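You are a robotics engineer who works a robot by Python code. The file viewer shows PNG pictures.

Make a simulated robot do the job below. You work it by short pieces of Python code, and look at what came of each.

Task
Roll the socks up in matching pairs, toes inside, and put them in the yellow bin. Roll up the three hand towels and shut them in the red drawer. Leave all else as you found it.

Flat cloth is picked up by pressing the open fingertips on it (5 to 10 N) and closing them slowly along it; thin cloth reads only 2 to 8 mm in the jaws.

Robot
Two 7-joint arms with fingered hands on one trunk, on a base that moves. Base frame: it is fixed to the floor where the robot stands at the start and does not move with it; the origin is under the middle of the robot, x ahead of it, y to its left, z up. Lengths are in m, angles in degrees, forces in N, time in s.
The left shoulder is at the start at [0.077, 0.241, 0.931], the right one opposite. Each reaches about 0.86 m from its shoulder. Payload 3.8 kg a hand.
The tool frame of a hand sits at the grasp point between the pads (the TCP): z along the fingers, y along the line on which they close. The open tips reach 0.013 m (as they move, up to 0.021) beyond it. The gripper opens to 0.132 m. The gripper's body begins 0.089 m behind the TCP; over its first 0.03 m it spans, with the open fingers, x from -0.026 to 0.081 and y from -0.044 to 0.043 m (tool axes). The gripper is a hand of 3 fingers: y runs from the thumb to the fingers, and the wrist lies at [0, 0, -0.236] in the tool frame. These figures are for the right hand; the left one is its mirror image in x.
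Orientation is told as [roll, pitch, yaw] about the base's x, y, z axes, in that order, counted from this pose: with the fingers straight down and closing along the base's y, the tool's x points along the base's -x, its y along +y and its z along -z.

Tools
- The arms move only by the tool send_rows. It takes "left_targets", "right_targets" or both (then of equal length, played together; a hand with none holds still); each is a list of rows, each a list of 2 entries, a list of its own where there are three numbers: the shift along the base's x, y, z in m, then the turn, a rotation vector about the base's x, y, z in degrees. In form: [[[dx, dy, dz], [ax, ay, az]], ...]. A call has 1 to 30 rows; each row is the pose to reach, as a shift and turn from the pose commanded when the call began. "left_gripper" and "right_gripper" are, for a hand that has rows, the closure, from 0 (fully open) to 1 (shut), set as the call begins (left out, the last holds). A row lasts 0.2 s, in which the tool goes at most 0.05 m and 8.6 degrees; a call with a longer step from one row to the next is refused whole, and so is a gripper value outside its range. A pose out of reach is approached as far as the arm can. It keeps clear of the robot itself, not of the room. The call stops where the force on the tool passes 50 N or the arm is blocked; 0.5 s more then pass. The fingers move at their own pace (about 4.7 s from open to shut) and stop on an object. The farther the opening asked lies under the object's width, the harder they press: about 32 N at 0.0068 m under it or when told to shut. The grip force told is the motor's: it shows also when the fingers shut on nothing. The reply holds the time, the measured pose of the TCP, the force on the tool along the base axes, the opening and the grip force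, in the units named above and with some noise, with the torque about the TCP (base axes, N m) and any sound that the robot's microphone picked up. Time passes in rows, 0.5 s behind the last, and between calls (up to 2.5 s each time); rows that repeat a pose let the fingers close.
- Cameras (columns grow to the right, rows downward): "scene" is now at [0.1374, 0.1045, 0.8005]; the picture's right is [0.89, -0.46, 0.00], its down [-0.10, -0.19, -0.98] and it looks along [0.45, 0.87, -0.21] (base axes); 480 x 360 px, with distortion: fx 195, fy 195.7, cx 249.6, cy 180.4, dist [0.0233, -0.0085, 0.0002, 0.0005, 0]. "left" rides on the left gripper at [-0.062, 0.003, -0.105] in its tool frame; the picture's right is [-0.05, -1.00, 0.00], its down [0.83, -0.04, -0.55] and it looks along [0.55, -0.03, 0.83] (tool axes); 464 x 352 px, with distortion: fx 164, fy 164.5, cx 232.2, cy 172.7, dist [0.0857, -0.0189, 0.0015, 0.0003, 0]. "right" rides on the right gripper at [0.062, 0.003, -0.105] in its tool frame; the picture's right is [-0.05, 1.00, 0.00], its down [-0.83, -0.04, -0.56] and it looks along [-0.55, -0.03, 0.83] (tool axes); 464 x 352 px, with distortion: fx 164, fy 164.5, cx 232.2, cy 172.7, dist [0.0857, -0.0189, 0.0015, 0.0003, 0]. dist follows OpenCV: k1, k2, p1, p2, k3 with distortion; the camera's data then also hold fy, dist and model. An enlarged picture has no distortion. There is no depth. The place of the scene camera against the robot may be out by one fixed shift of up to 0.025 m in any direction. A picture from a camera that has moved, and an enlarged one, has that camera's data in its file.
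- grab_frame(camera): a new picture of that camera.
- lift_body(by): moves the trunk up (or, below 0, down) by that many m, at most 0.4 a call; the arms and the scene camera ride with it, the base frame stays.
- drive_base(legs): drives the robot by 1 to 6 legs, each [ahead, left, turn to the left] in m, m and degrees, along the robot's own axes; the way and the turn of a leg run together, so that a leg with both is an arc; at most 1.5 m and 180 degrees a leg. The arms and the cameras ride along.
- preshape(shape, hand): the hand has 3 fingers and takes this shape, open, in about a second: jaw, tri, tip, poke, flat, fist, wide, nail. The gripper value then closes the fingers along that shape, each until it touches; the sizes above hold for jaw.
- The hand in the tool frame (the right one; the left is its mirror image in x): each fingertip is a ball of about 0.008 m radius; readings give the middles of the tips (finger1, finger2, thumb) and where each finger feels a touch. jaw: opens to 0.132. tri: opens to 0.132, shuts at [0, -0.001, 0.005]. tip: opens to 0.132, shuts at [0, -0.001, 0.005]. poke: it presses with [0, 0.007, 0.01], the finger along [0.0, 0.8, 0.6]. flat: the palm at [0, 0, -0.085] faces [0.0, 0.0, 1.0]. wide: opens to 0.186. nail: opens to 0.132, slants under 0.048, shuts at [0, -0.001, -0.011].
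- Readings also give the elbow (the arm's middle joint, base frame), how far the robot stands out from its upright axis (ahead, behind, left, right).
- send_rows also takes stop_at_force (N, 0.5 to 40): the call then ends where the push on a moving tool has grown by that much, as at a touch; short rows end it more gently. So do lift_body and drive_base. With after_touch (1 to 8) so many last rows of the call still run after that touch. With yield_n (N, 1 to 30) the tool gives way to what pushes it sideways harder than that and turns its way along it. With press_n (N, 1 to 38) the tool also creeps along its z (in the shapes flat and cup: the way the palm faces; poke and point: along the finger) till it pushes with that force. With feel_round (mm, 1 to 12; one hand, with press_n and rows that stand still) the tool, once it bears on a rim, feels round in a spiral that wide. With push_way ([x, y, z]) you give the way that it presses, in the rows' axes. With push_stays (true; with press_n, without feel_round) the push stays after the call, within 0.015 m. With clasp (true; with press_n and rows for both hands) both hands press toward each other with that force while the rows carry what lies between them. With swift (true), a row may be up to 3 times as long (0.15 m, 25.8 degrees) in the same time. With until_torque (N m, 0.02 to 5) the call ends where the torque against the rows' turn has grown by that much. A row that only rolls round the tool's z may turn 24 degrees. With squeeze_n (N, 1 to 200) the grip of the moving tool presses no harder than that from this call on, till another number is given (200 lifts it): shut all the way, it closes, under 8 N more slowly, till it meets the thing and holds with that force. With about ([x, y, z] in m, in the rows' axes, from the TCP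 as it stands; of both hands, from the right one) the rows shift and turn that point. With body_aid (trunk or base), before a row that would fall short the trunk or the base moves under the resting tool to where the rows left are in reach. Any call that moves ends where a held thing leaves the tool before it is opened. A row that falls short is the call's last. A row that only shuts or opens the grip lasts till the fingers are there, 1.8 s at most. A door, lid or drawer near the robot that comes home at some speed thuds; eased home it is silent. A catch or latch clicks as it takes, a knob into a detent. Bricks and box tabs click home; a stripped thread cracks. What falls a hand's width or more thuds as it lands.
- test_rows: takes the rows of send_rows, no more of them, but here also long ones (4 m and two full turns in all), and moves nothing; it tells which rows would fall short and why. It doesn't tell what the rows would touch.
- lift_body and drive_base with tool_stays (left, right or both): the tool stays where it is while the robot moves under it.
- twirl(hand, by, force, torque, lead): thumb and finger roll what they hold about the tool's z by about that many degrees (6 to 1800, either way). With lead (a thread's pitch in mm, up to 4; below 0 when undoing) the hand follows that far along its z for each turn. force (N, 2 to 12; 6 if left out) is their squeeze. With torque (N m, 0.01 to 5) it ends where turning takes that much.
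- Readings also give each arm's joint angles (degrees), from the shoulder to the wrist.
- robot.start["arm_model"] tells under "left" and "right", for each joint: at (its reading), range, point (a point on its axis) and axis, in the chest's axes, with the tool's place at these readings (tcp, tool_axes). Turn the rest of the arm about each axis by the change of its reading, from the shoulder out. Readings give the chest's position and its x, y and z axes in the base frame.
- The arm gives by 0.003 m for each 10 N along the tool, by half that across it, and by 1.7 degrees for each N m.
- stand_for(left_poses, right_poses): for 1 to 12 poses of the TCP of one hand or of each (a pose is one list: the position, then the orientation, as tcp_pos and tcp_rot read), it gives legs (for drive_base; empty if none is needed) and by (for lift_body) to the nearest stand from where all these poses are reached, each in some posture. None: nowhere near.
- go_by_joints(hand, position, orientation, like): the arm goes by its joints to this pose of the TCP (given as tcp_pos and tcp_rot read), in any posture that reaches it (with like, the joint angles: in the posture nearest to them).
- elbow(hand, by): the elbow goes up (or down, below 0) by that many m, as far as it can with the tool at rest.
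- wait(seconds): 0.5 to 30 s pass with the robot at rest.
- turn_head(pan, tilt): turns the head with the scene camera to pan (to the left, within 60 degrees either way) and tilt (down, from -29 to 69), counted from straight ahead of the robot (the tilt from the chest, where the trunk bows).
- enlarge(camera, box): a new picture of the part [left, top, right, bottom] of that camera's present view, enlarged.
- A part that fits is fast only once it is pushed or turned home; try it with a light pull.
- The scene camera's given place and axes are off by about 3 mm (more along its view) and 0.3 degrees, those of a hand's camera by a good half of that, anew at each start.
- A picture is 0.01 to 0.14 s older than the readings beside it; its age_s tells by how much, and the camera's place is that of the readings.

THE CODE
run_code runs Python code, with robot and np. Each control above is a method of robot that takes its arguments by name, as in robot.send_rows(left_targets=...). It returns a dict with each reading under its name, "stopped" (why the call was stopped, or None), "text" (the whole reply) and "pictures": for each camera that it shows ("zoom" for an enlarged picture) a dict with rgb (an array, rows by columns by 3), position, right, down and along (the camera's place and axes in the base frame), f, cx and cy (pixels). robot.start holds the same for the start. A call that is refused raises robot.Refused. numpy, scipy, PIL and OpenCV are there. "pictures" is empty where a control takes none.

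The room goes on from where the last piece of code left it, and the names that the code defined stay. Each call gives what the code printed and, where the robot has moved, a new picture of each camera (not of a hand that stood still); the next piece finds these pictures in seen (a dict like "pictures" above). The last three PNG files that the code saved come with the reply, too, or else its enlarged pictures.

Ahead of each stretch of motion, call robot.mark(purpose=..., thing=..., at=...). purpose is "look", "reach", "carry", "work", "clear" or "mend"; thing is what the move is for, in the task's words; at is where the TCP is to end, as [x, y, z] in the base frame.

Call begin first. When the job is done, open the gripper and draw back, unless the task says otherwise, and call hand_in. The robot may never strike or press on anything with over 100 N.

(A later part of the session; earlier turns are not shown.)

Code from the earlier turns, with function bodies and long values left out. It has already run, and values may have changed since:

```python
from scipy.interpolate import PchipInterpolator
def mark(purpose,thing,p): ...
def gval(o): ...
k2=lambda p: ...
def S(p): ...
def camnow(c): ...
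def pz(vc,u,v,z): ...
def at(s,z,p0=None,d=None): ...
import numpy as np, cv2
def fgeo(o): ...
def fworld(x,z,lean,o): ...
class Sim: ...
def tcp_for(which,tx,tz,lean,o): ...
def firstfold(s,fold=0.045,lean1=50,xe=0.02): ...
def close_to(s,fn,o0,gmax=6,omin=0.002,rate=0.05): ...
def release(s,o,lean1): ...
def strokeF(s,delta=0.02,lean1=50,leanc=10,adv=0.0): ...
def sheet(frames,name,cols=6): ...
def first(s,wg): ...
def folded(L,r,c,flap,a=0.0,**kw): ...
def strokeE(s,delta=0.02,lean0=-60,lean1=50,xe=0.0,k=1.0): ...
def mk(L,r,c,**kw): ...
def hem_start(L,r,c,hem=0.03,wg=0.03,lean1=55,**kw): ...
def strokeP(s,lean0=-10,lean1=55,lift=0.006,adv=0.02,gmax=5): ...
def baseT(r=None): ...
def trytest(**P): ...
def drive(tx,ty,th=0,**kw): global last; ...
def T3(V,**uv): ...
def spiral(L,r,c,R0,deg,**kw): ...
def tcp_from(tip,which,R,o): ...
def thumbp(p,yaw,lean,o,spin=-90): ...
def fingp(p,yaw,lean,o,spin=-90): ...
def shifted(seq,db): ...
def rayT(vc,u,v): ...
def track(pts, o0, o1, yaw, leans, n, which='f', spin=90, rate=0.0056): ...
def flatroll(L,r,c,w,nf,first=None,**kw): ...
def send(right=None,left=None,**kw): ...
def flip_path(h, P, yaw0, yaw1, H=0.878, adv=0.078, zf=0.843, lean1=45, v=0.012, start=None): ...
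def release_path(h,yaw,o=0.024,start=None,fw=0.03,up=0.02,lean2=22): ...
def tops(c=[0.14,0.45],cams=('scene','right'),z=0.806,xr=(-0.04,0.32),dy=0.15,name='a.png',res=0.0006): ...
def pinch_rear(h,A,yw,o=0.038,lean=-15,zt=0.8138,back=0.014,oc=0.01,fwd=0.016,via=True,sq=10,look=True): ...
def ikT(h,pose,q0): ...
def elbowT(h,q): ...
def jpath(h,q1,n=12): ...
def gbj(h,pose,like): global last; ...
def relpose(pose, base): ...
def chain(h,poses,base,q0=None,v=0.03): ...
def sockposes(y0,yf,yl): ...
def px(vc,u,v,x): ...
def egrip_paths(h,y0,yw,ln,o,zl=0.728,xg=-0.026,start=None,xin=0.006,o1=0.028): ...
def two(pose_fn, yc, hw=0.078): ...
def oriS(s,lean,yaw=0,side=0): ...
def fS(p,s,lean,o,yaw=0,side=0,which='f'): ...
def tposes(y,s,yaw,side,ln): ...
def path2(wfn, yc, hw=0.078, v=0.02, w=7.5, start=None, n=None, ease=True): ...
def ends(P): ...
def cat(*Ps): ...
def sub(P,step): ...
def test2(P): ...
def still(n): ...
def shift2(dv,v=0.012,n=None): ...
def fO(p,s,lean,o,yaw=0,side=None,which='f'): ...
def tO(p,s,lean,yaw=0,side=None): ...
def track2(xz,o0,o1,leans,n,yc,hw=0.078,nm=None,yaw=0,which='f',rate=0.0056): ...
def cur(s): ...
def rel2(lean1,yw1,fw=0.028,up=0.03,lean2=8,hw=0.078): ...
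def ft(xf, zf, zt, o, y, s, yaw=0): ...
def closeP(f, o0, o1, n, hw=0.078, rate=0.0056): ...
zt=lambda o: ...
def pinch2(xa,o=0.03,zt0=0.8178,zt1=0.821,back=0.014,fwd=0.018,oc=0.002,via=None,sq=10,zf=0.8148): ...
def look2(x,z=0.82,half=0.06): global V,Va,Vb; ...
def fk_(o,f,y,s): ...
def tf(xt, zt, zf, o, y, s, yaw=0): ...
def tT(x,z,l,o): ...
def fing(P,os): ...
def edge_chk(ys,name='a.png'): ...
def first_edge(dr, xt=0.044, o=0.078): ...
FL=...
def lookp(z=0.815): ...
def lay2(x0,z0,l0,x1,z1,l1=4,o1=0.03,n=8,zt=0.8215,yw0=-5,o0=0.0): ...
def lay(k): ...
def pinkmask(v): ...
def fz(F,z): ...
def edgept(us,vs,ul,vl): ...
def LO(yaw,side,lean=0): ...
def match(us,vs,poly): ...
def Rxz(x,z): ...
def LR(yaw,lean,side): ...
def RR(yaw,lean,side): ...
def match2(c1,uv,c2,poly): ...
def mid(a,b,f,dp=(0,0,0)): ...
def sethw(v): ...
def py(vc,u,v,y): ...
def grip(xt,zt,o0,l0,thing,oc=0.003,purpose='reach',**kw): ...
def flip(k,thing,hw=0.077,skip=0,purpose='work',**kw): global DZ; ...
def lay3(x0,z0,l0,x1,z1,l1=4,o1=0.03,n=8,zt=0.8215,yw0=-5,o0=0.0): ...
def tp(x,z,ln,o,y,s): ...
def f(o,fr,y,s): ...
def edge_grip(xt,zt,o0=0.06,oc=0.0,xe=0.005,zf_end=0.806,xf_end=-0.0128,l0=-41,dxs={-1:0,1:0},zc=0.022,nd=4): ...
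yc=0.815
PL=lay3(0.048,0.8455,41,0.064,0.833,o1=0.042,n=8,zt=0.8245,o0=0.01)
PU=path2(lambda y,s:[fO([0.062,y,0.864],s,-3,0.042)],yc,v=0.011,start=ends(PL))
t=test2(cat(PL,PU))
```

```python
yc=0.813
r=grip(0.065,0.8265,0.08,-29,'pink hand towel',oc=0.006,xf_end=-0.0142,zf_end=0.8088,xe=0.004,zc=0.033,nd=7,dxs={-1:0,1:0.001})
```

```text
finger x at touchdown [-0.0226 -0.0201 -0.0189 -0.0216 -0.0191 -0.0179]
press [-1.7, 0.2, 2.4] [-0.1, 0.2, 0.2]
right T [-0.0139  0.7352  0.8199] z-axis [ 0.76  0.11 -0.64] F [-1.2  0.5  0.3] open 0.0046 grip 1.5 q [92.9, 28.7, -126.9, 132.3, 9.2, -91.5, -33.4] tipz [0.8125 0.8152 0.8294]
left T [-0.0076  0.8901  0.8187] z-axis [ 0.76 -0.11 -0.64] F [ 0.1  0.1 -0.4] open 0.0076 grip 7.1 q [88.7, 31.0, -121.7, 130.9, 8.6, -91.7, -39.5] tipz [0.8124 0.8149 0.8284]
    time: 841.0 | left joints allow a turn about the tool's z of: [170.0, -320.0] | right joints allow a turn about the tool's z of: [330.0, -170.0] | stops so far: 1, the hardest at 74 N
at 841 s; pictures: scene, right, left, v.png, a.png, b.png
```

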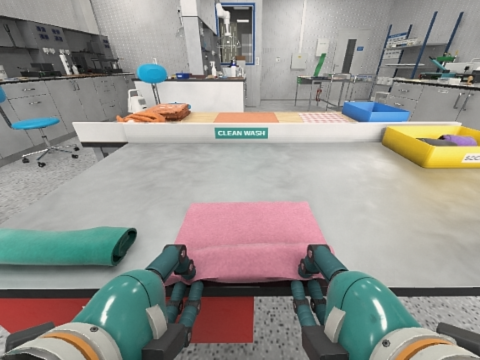

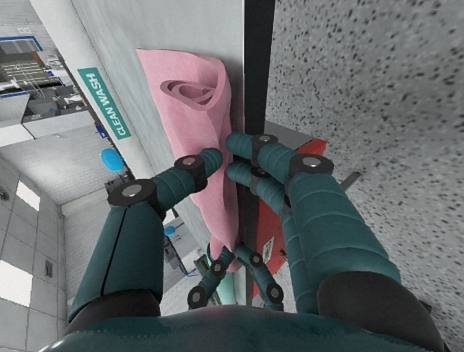

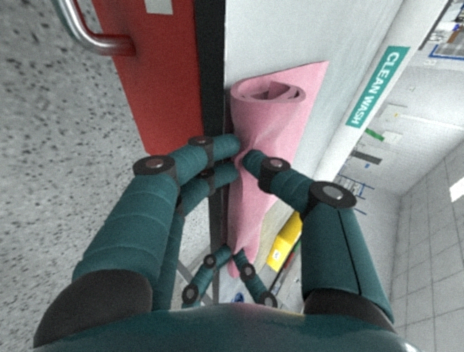

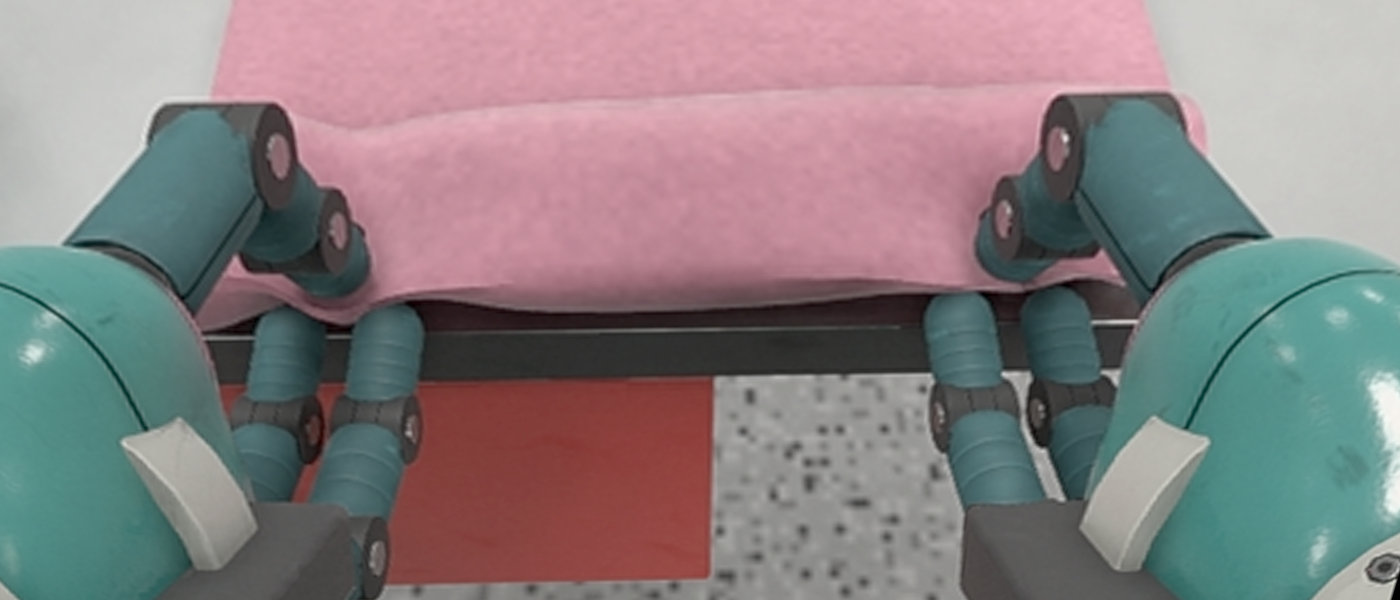

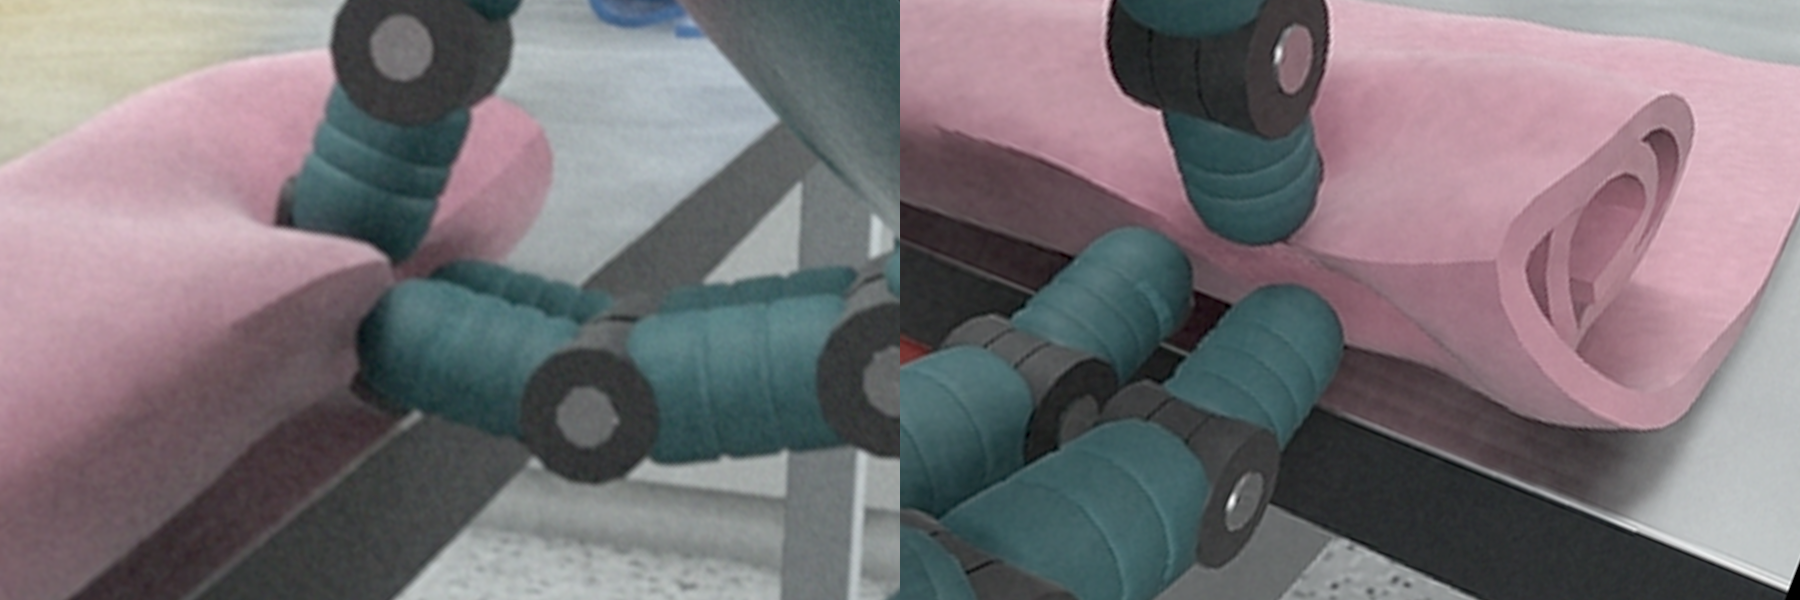

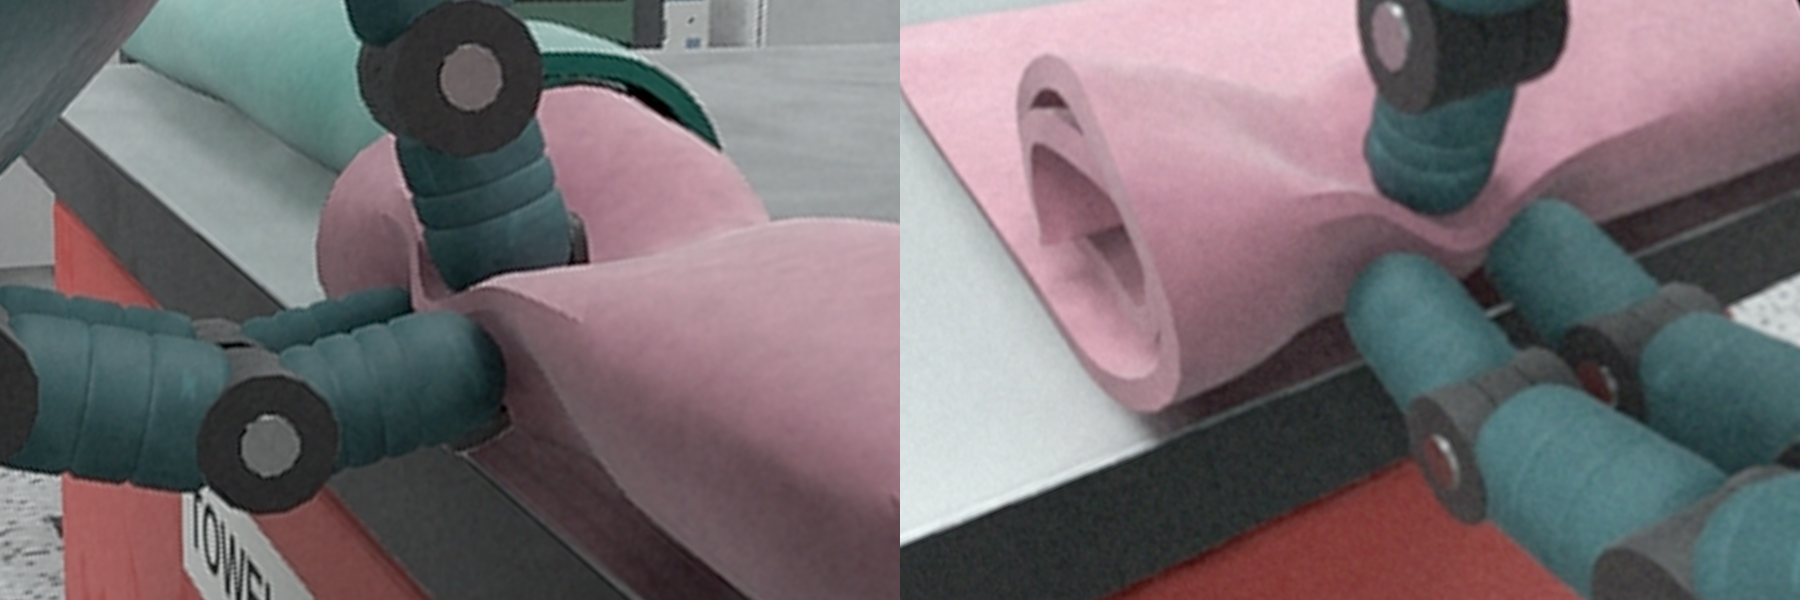

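```python
o0=0.056;n=12;XT={-1:0.0355,1:0.031}
def f(o,fr,y,s):
    K=np.array([[0,0.0,0.828,-50],[2,0.001,0.838,-55],[4,0.007,0.849,-55],[6,0.018,0.853,-48],[8,XT[s]-0.004,0.851,-41],[10,XT[s],0.839,-39],[12,XT[s],0.8265,-39]])
    x,z,l=PchipInterpolator(K[:,0],K[:,1:])(fr*n);return tp(x,z,l,o,y,s)
A=closeP(f,0.006,o0,n)
_,B=edge_grip(0.0,0.8265,o0=o0,l0=-39,oc=0.009,xf_end=-0.0142,zf_end=0.8088,xe=0.004,nd=4,dxs=XT)
fing(A['right'],[min(o0,0.006+0.0056*i) for i in range(1,n+1)]);print();fing(B['right'],[max(0.012,o0-0.0056*i) for i in range(1,20)])
t=test2(cat(A,B));print(t)
```

```text
[-0.02   0.736  0.81 ] [-0.003  0.736  0.833]
[-0.022  0.736  0.81 ] [-0.003  0.736  0.838]
[-0.022  0.736  0.811] [-0.     0.736  0.844]
[-0.022  0.736  0.812] [0.003 0.736 0.849]
[-0.022  0.736  0.811] [0.008 0.736 0.852]
[-0.023  0.736  0.811] [0.014 0.736 0.853]
[-0.022  0.736  0.809] [0.022 0.736 0.853]
[-0.023  0.736  0.806] [0.028 0.736 0.851]
[-0.025  0.736  0.799] [0.031 0.736 0.846]
[-0.024  0.736  0.793] [0.032 0.736 0.839]
[-0.024  0.736  0.786] [0.032 0.736 0.833]
[-0.024  0.736  0.78 ] [0.032 0.736 0.827]

[-0.029  0.736  0.782] [0.021 0.736 0.827]
[-0.032  0.736  0.785] [0.013 0.736 0.827]
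[-0.033  0.736  0.787] [0.006 0.736 0.827]
[-0.032  0.736  0.79 ] [0.002 0.736 0.827]
[-0.029  0.736  0.792] [-0.     0.736  0.827]
[-0.025  0.736  0.796] [-0.001  0.736  0.827]
[-0.022  0.736  0.801] [-0.001  0.736  0.827]
[-0.019  0.736  0.806] [-0.001  0.736  0.828]
[-0.018  0.736  0.807] [-0.001  0.736  0.83 ]
[-0.018  0.736  0.807] [-0.001  0.736  0.83 ]
[-0.018  0.736  0.808] [-0.001  0.736  0.83 ]
OK
at 841 s; pictures: scene
```

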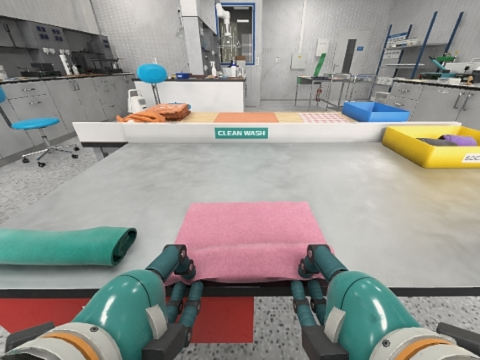

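```python
mark('mend','pink hand towel',B['right'][-1][0])
r=send(**A,rg=gval(o0),lg=gval(o0));look2(0.02,0.82,0.06)
```

```text
right T [7.000e-04 7.353e-01 8.062e-01] z-axis [ 0.63  0.1  -0.77] F [-1.6  0.4  2.4] open 0.0566 grip 0.1 q [96.6, 33.9, -124.1, 128.7, 18.8, -73.9, -38.2] tipz [0.7787 0.7809 0.827 ]
left T [0.0022 0.8903 0.8059] z-axis [ 0.63 -0.1  -0.77] F [0.  0.  0.9] open 0.0564 grip 0.0 q [91.1, 35.6, -118.0, 127.9, 19.0, -77.1, -44.8] tipz [0.7773 0.7798 0.8266]
    time: 843.9 | left joints allow a turn about the tool's z of: [170.0, -310.0] | right joints allow a turn about the tool's z of: [330.0, -170.0] | stops so far: 1, the hardest at 74 N
at 844 s; pictures: scene, right, left, v.png, a.png, b.png
```

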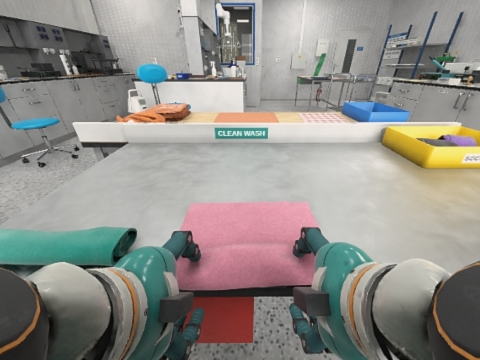

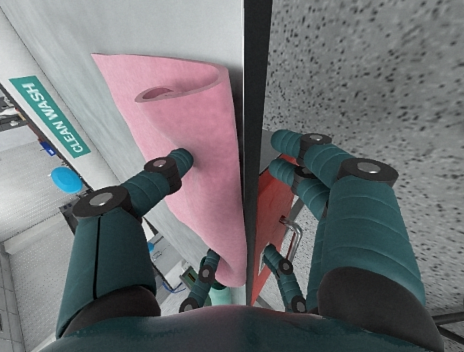

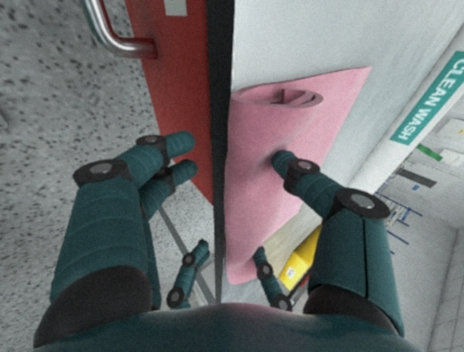

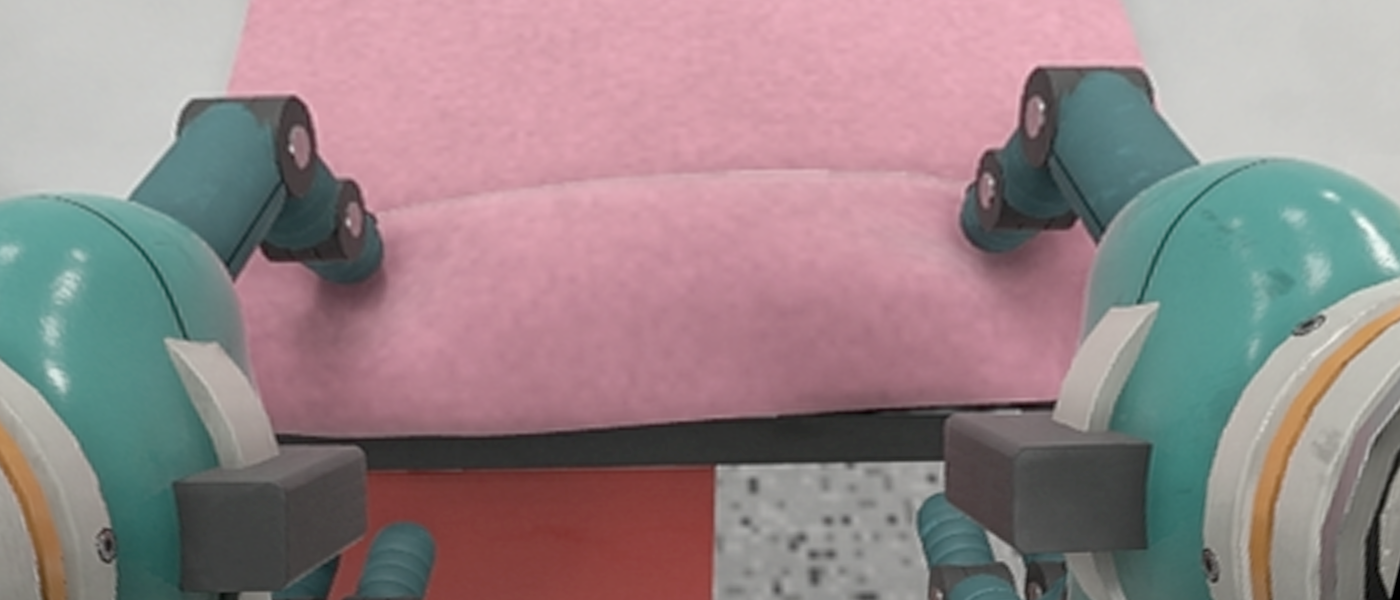

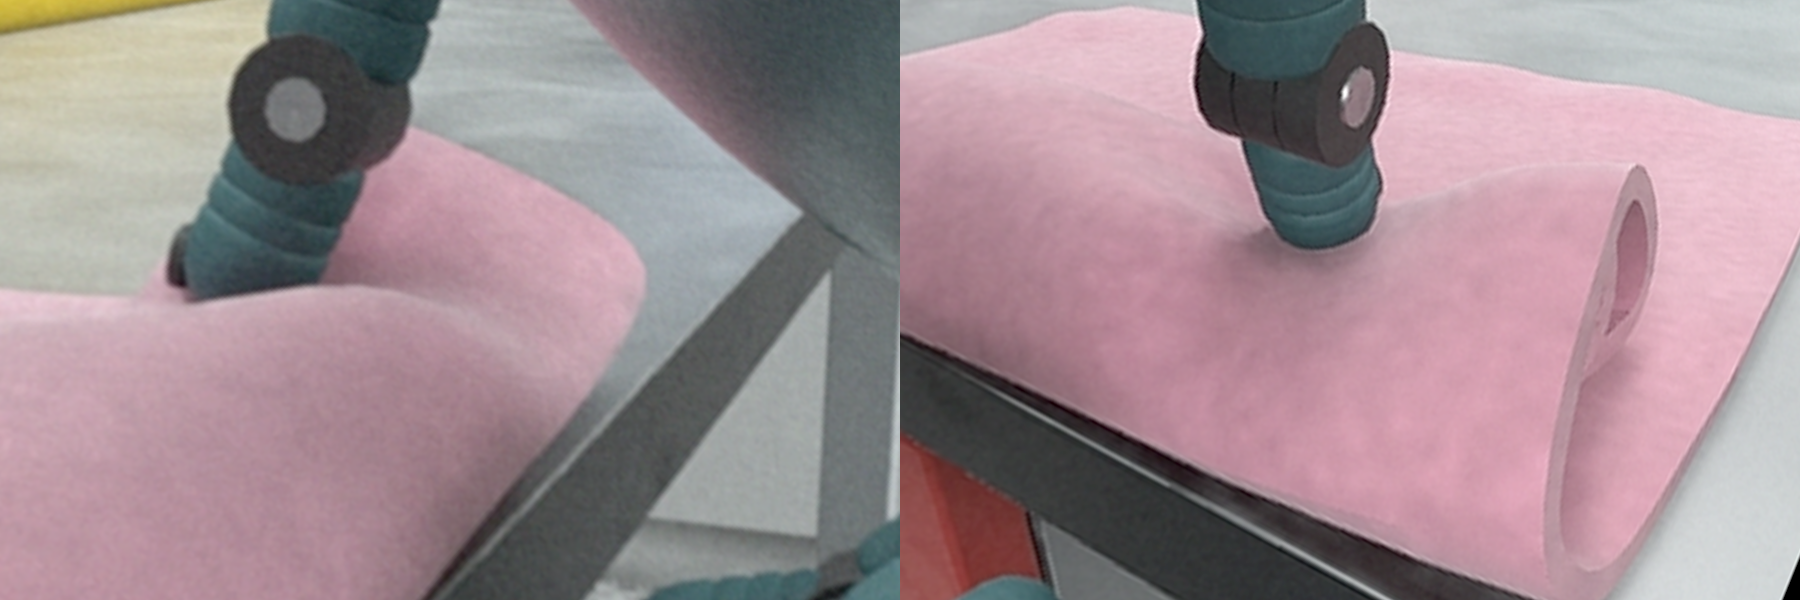

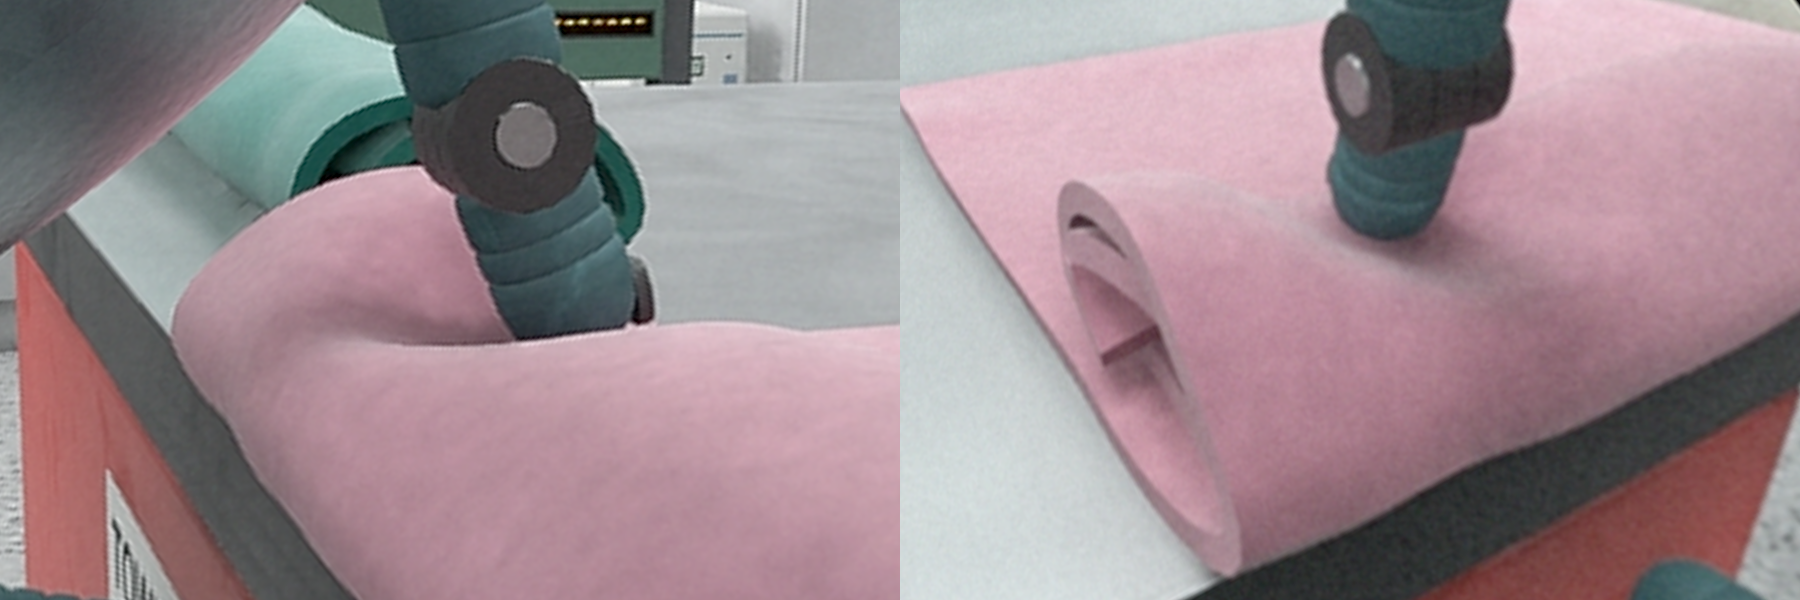

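```python
r=send(**B,rg=gval(0.007),lg=gval(0.007),squeeze_n=7);look2(0.0,0.815,0.06)
```

```text
right T [-0.0129  0.7357  0.8208] z-axis [ 0.76  0.11 -0.64] F [-1.4  0.6  0.5] open 0.0122 grip 7.2 q [92.7, 28.8, -126.5, 132.2, 9.4, -91.5, -33.9] tipz [0.808  0.8108 0.8304]
left T [-0.0072  0.8899  0.8203] z-axis [ 0.76 -0.11 -0.64] F [ 0.2 -0.4 -0.6] open 0.0154 grip 6.5 q [88.0, 31.6, -120.9, 131.0, 8.4, -91.8, -40.7] tipz [0.8076 0.8106 0.8297]
    time: 846.4 | left joints allow a turn about the tool's z of: [170.0, -320.0] | right joints allow a turn about the tool's z of: [330.0, -170.0] | stops so far: 1, the hardest at 74 N
at 846 s; pictures: scene, right, left, v.png, a.png, b.png
```

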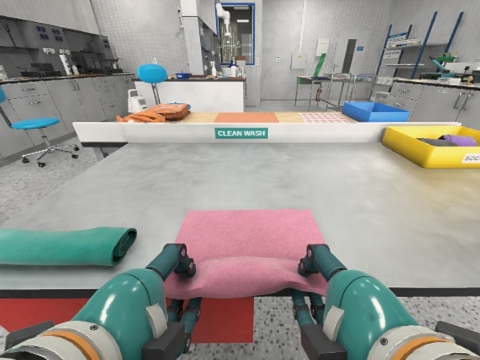

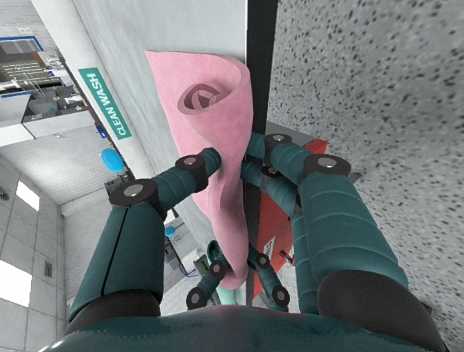

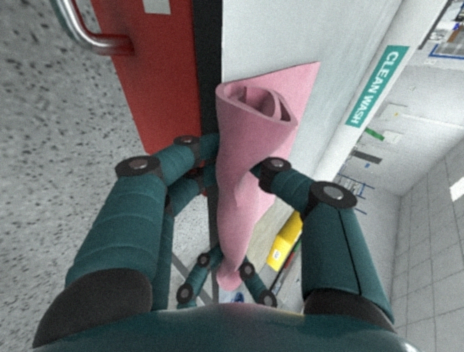

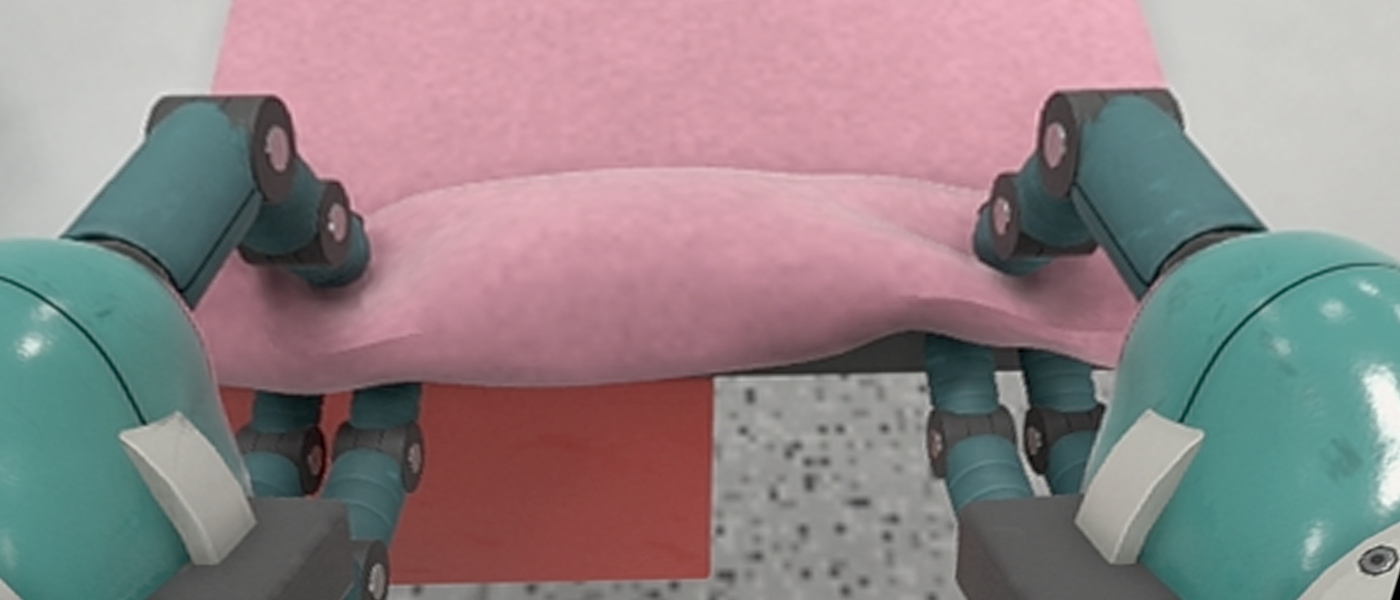

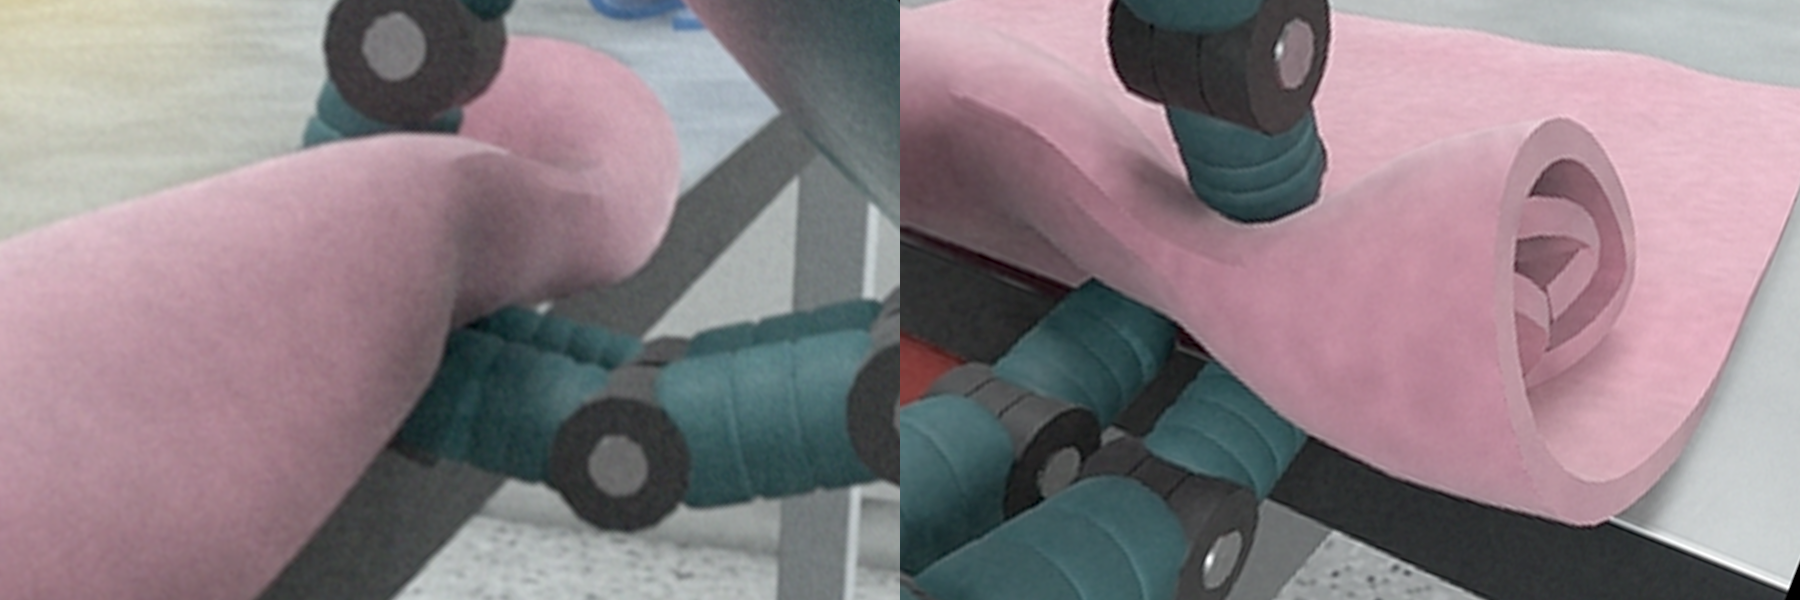

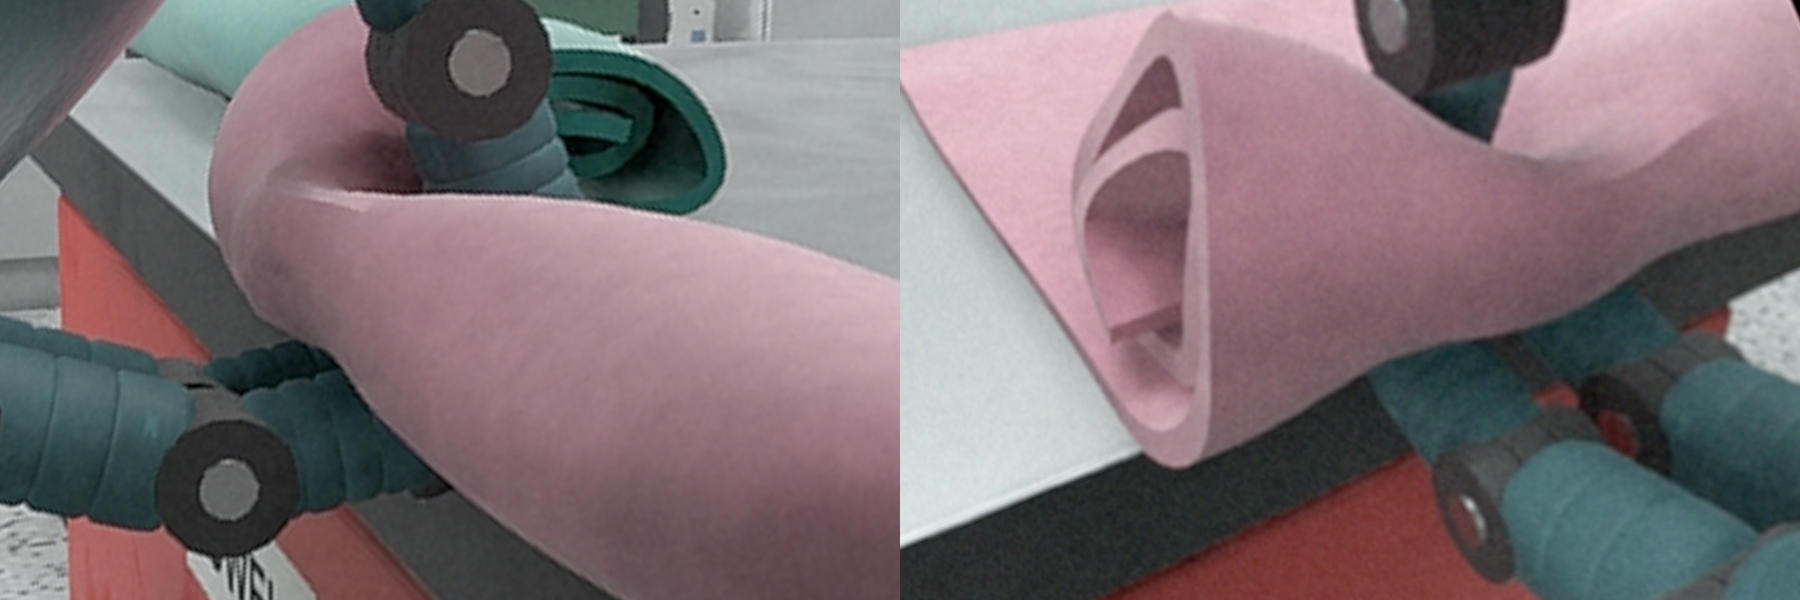

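```python
FL['5b']=dict(w=[(-0.006,0.835,-38,0),(0.009,0.848,-10,0),(0.028,0.852,17,-2),(0.045,0.848,35,-4),(0.056,0.843,41,-5)],zt=0.828)
r=flip('5b','pink hand towel');look2(0.055,0.828,0.06)
```

```text
raise {-1: 0, 1: 0}
right T [0.0524 0.7357 0.8434] z-axis [-0.64  0.16 -0.75] F [-1.8  1.6  0.8] open 0.0108 grip 7.0 q [90.1, 23.3, -105.7, 42.8, 141.1, -93.6, -145.9] tipz [0.8471 0.8489 0.8332]
left T [0.0577 0.8901 0.8421] z-axis [-0.64 -0.16 -0.75] F [-0.3 -0.  -1.1] open 0.0131 grip 6.8 q [87.9, 21.4, -99.6, 38.7, 135.7, -96.4, -144.7] tipz [0.8452 0.8474 0.8307]
    time: 849.5 | left joints allow a turn about the tool's z of: [30.0, -320.0] | right joints allow a turn about the tool's z of: [320.0, -30.0] | stops so far: 1, the hardest at 74 N
at 849 s; pictures: scene, right, left, v.png, a.png, b.png
```

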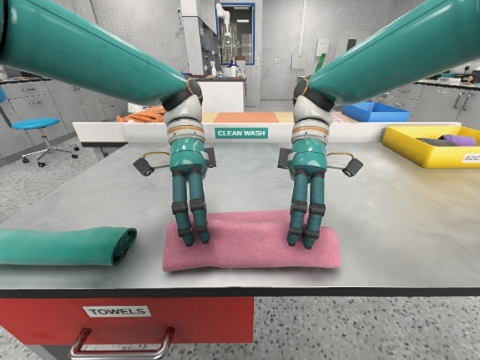

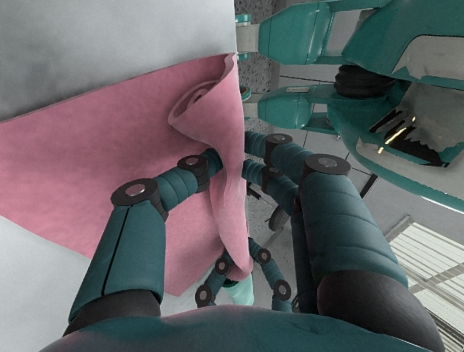

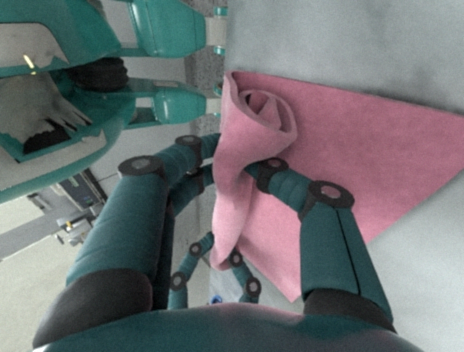

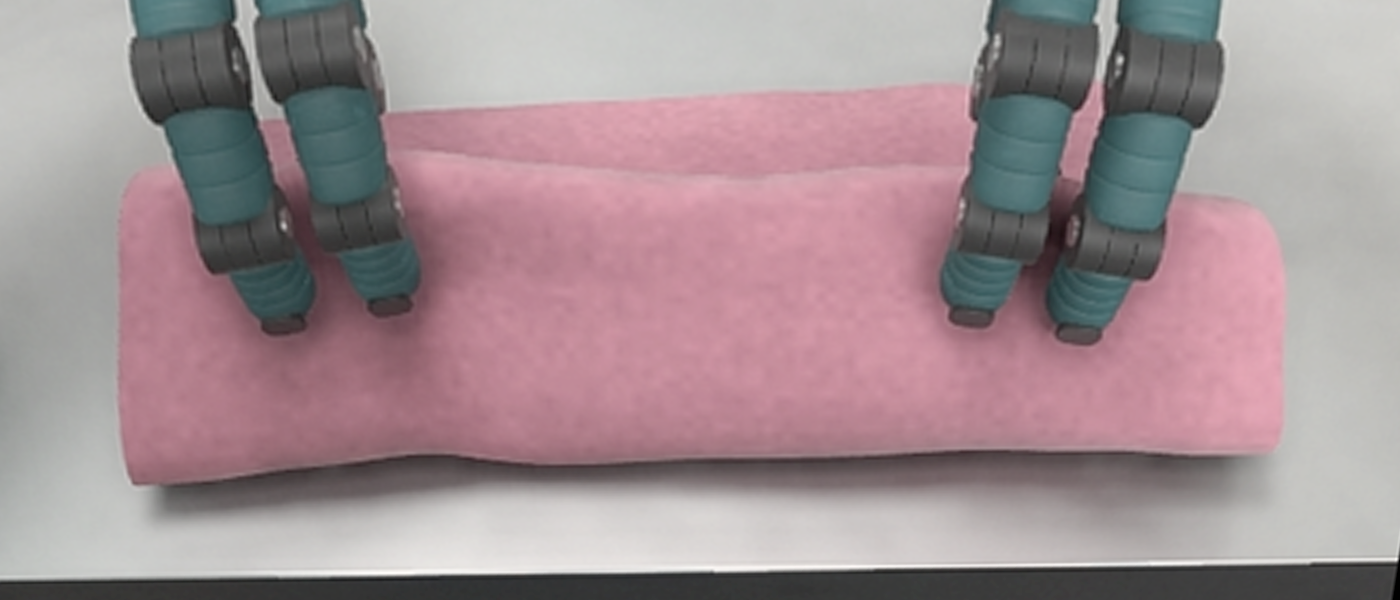

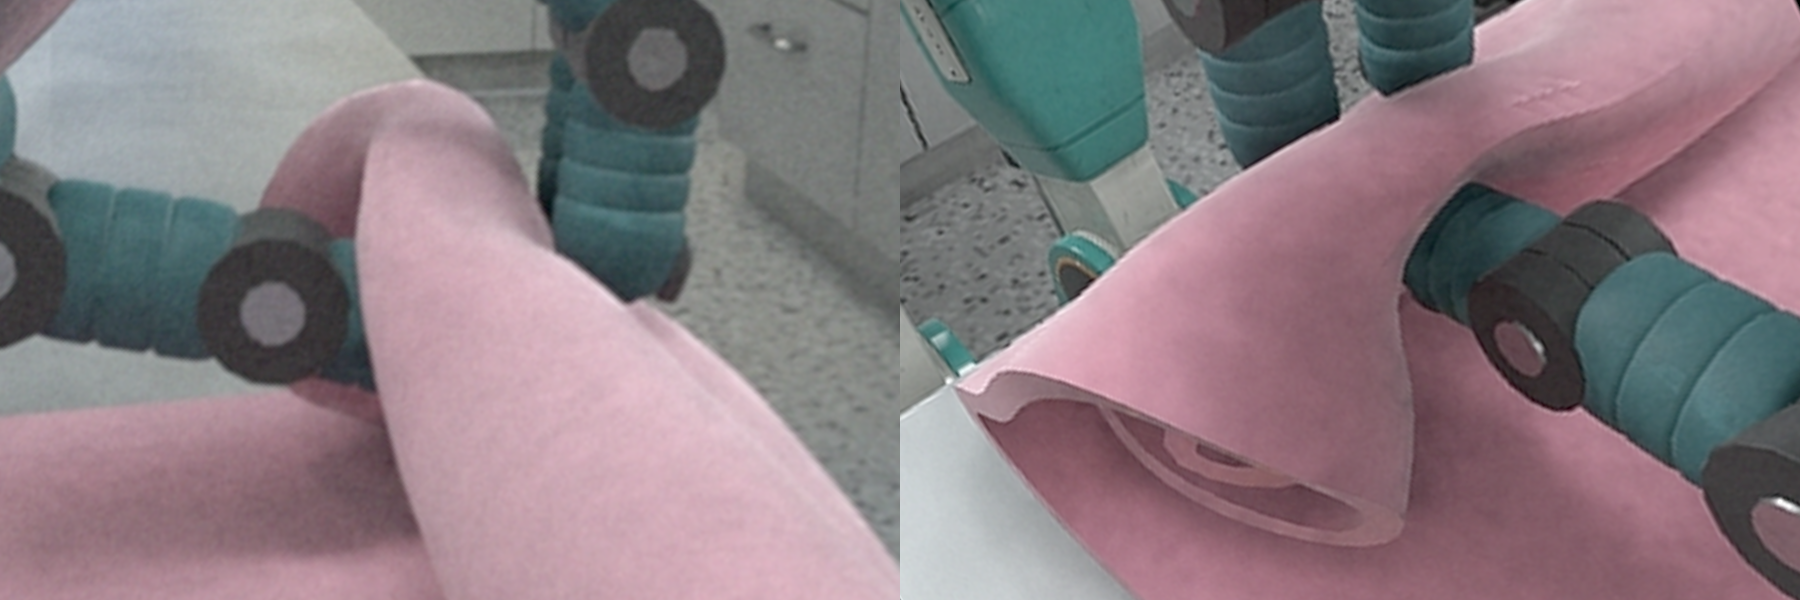

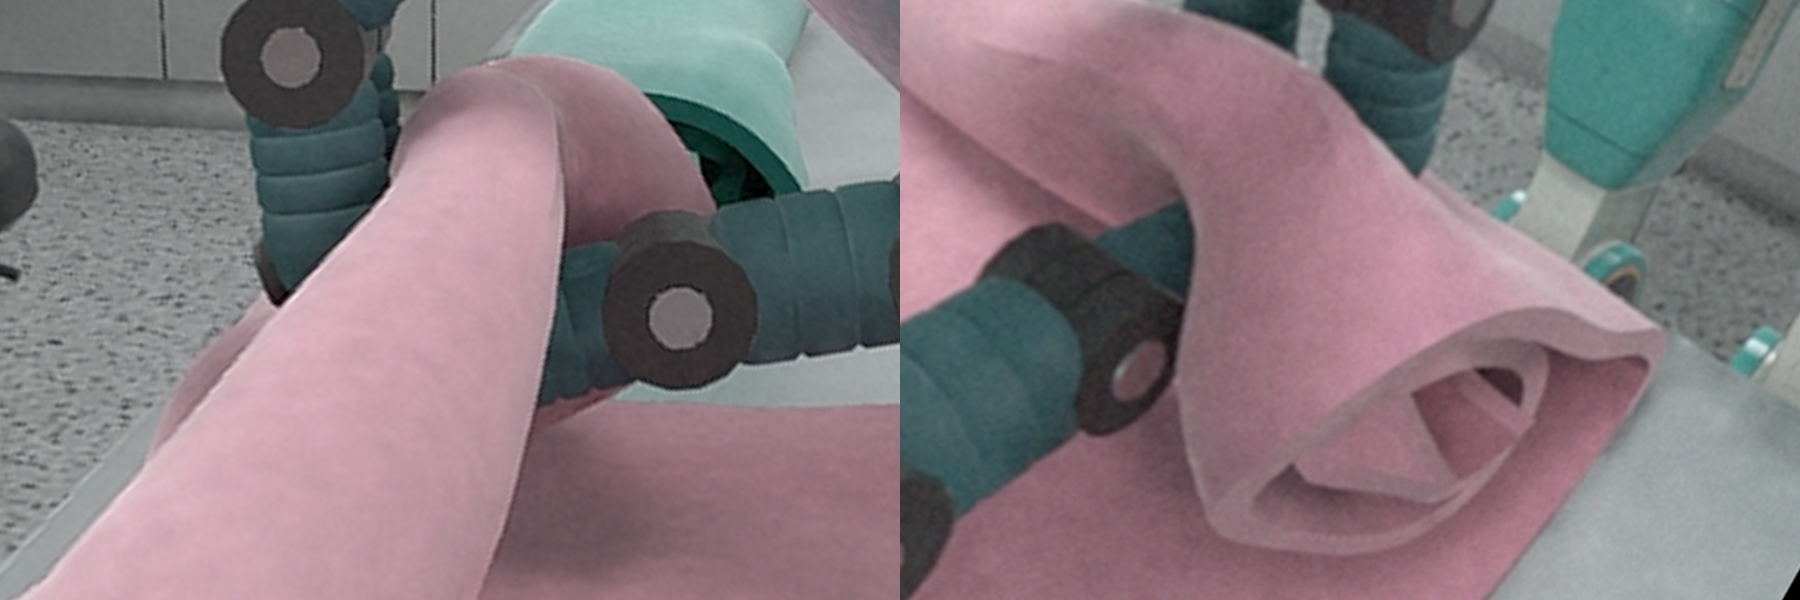

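```python
PL=lay3(0.0455,0.846,41,0.056,0.838,o1=0.046,n=8,zt=0.826,o0=0.012)
PU=path2(lambda y,s:[fO([0.054,y,0.87],s,-3,0.046)],yc,v=0.011,start=ends(PL))
t=test2(cat(PL,PU));print(t)
if t=='OK':
    r=send(**cat(PL,PU),rg=gval(0.046),lg=gval(0.046));lookp(0.822)
```

```text
OK
right T [0.0809 0.7352 0.8766] z-axis [ 0.05  0.11 -0.99] F [-1.8  1.1  0.9] open 0.0455 grip 0.0 q [110.0, 42.8, -115.4, 97.4, 106.3, -46.5, -113.8] tipz [0.8671 0.8724 0.8743]
left T [0.0868 0.8906 0.875 ] z-axis [ 0.05 -0.11 -0.99] F [ 0.3  0.3 -0.6] open 0.0462 grip 0.0 q [106.7, 42.6, -110.8, 95.4, 103.9, -50.1, -113.4] tipz [0.8667 0.8703 0.8728]
    time: 852.9 | left joints allow a turn about the tool's z of: [60.0, -310.0] | right joints allow a turn about the tool's z of: [310.0, -60.0] | stops so far: 1, the hardest at 74 N
at 853 s; pictures: scene, right, left, a.png, b.png, v.png
```

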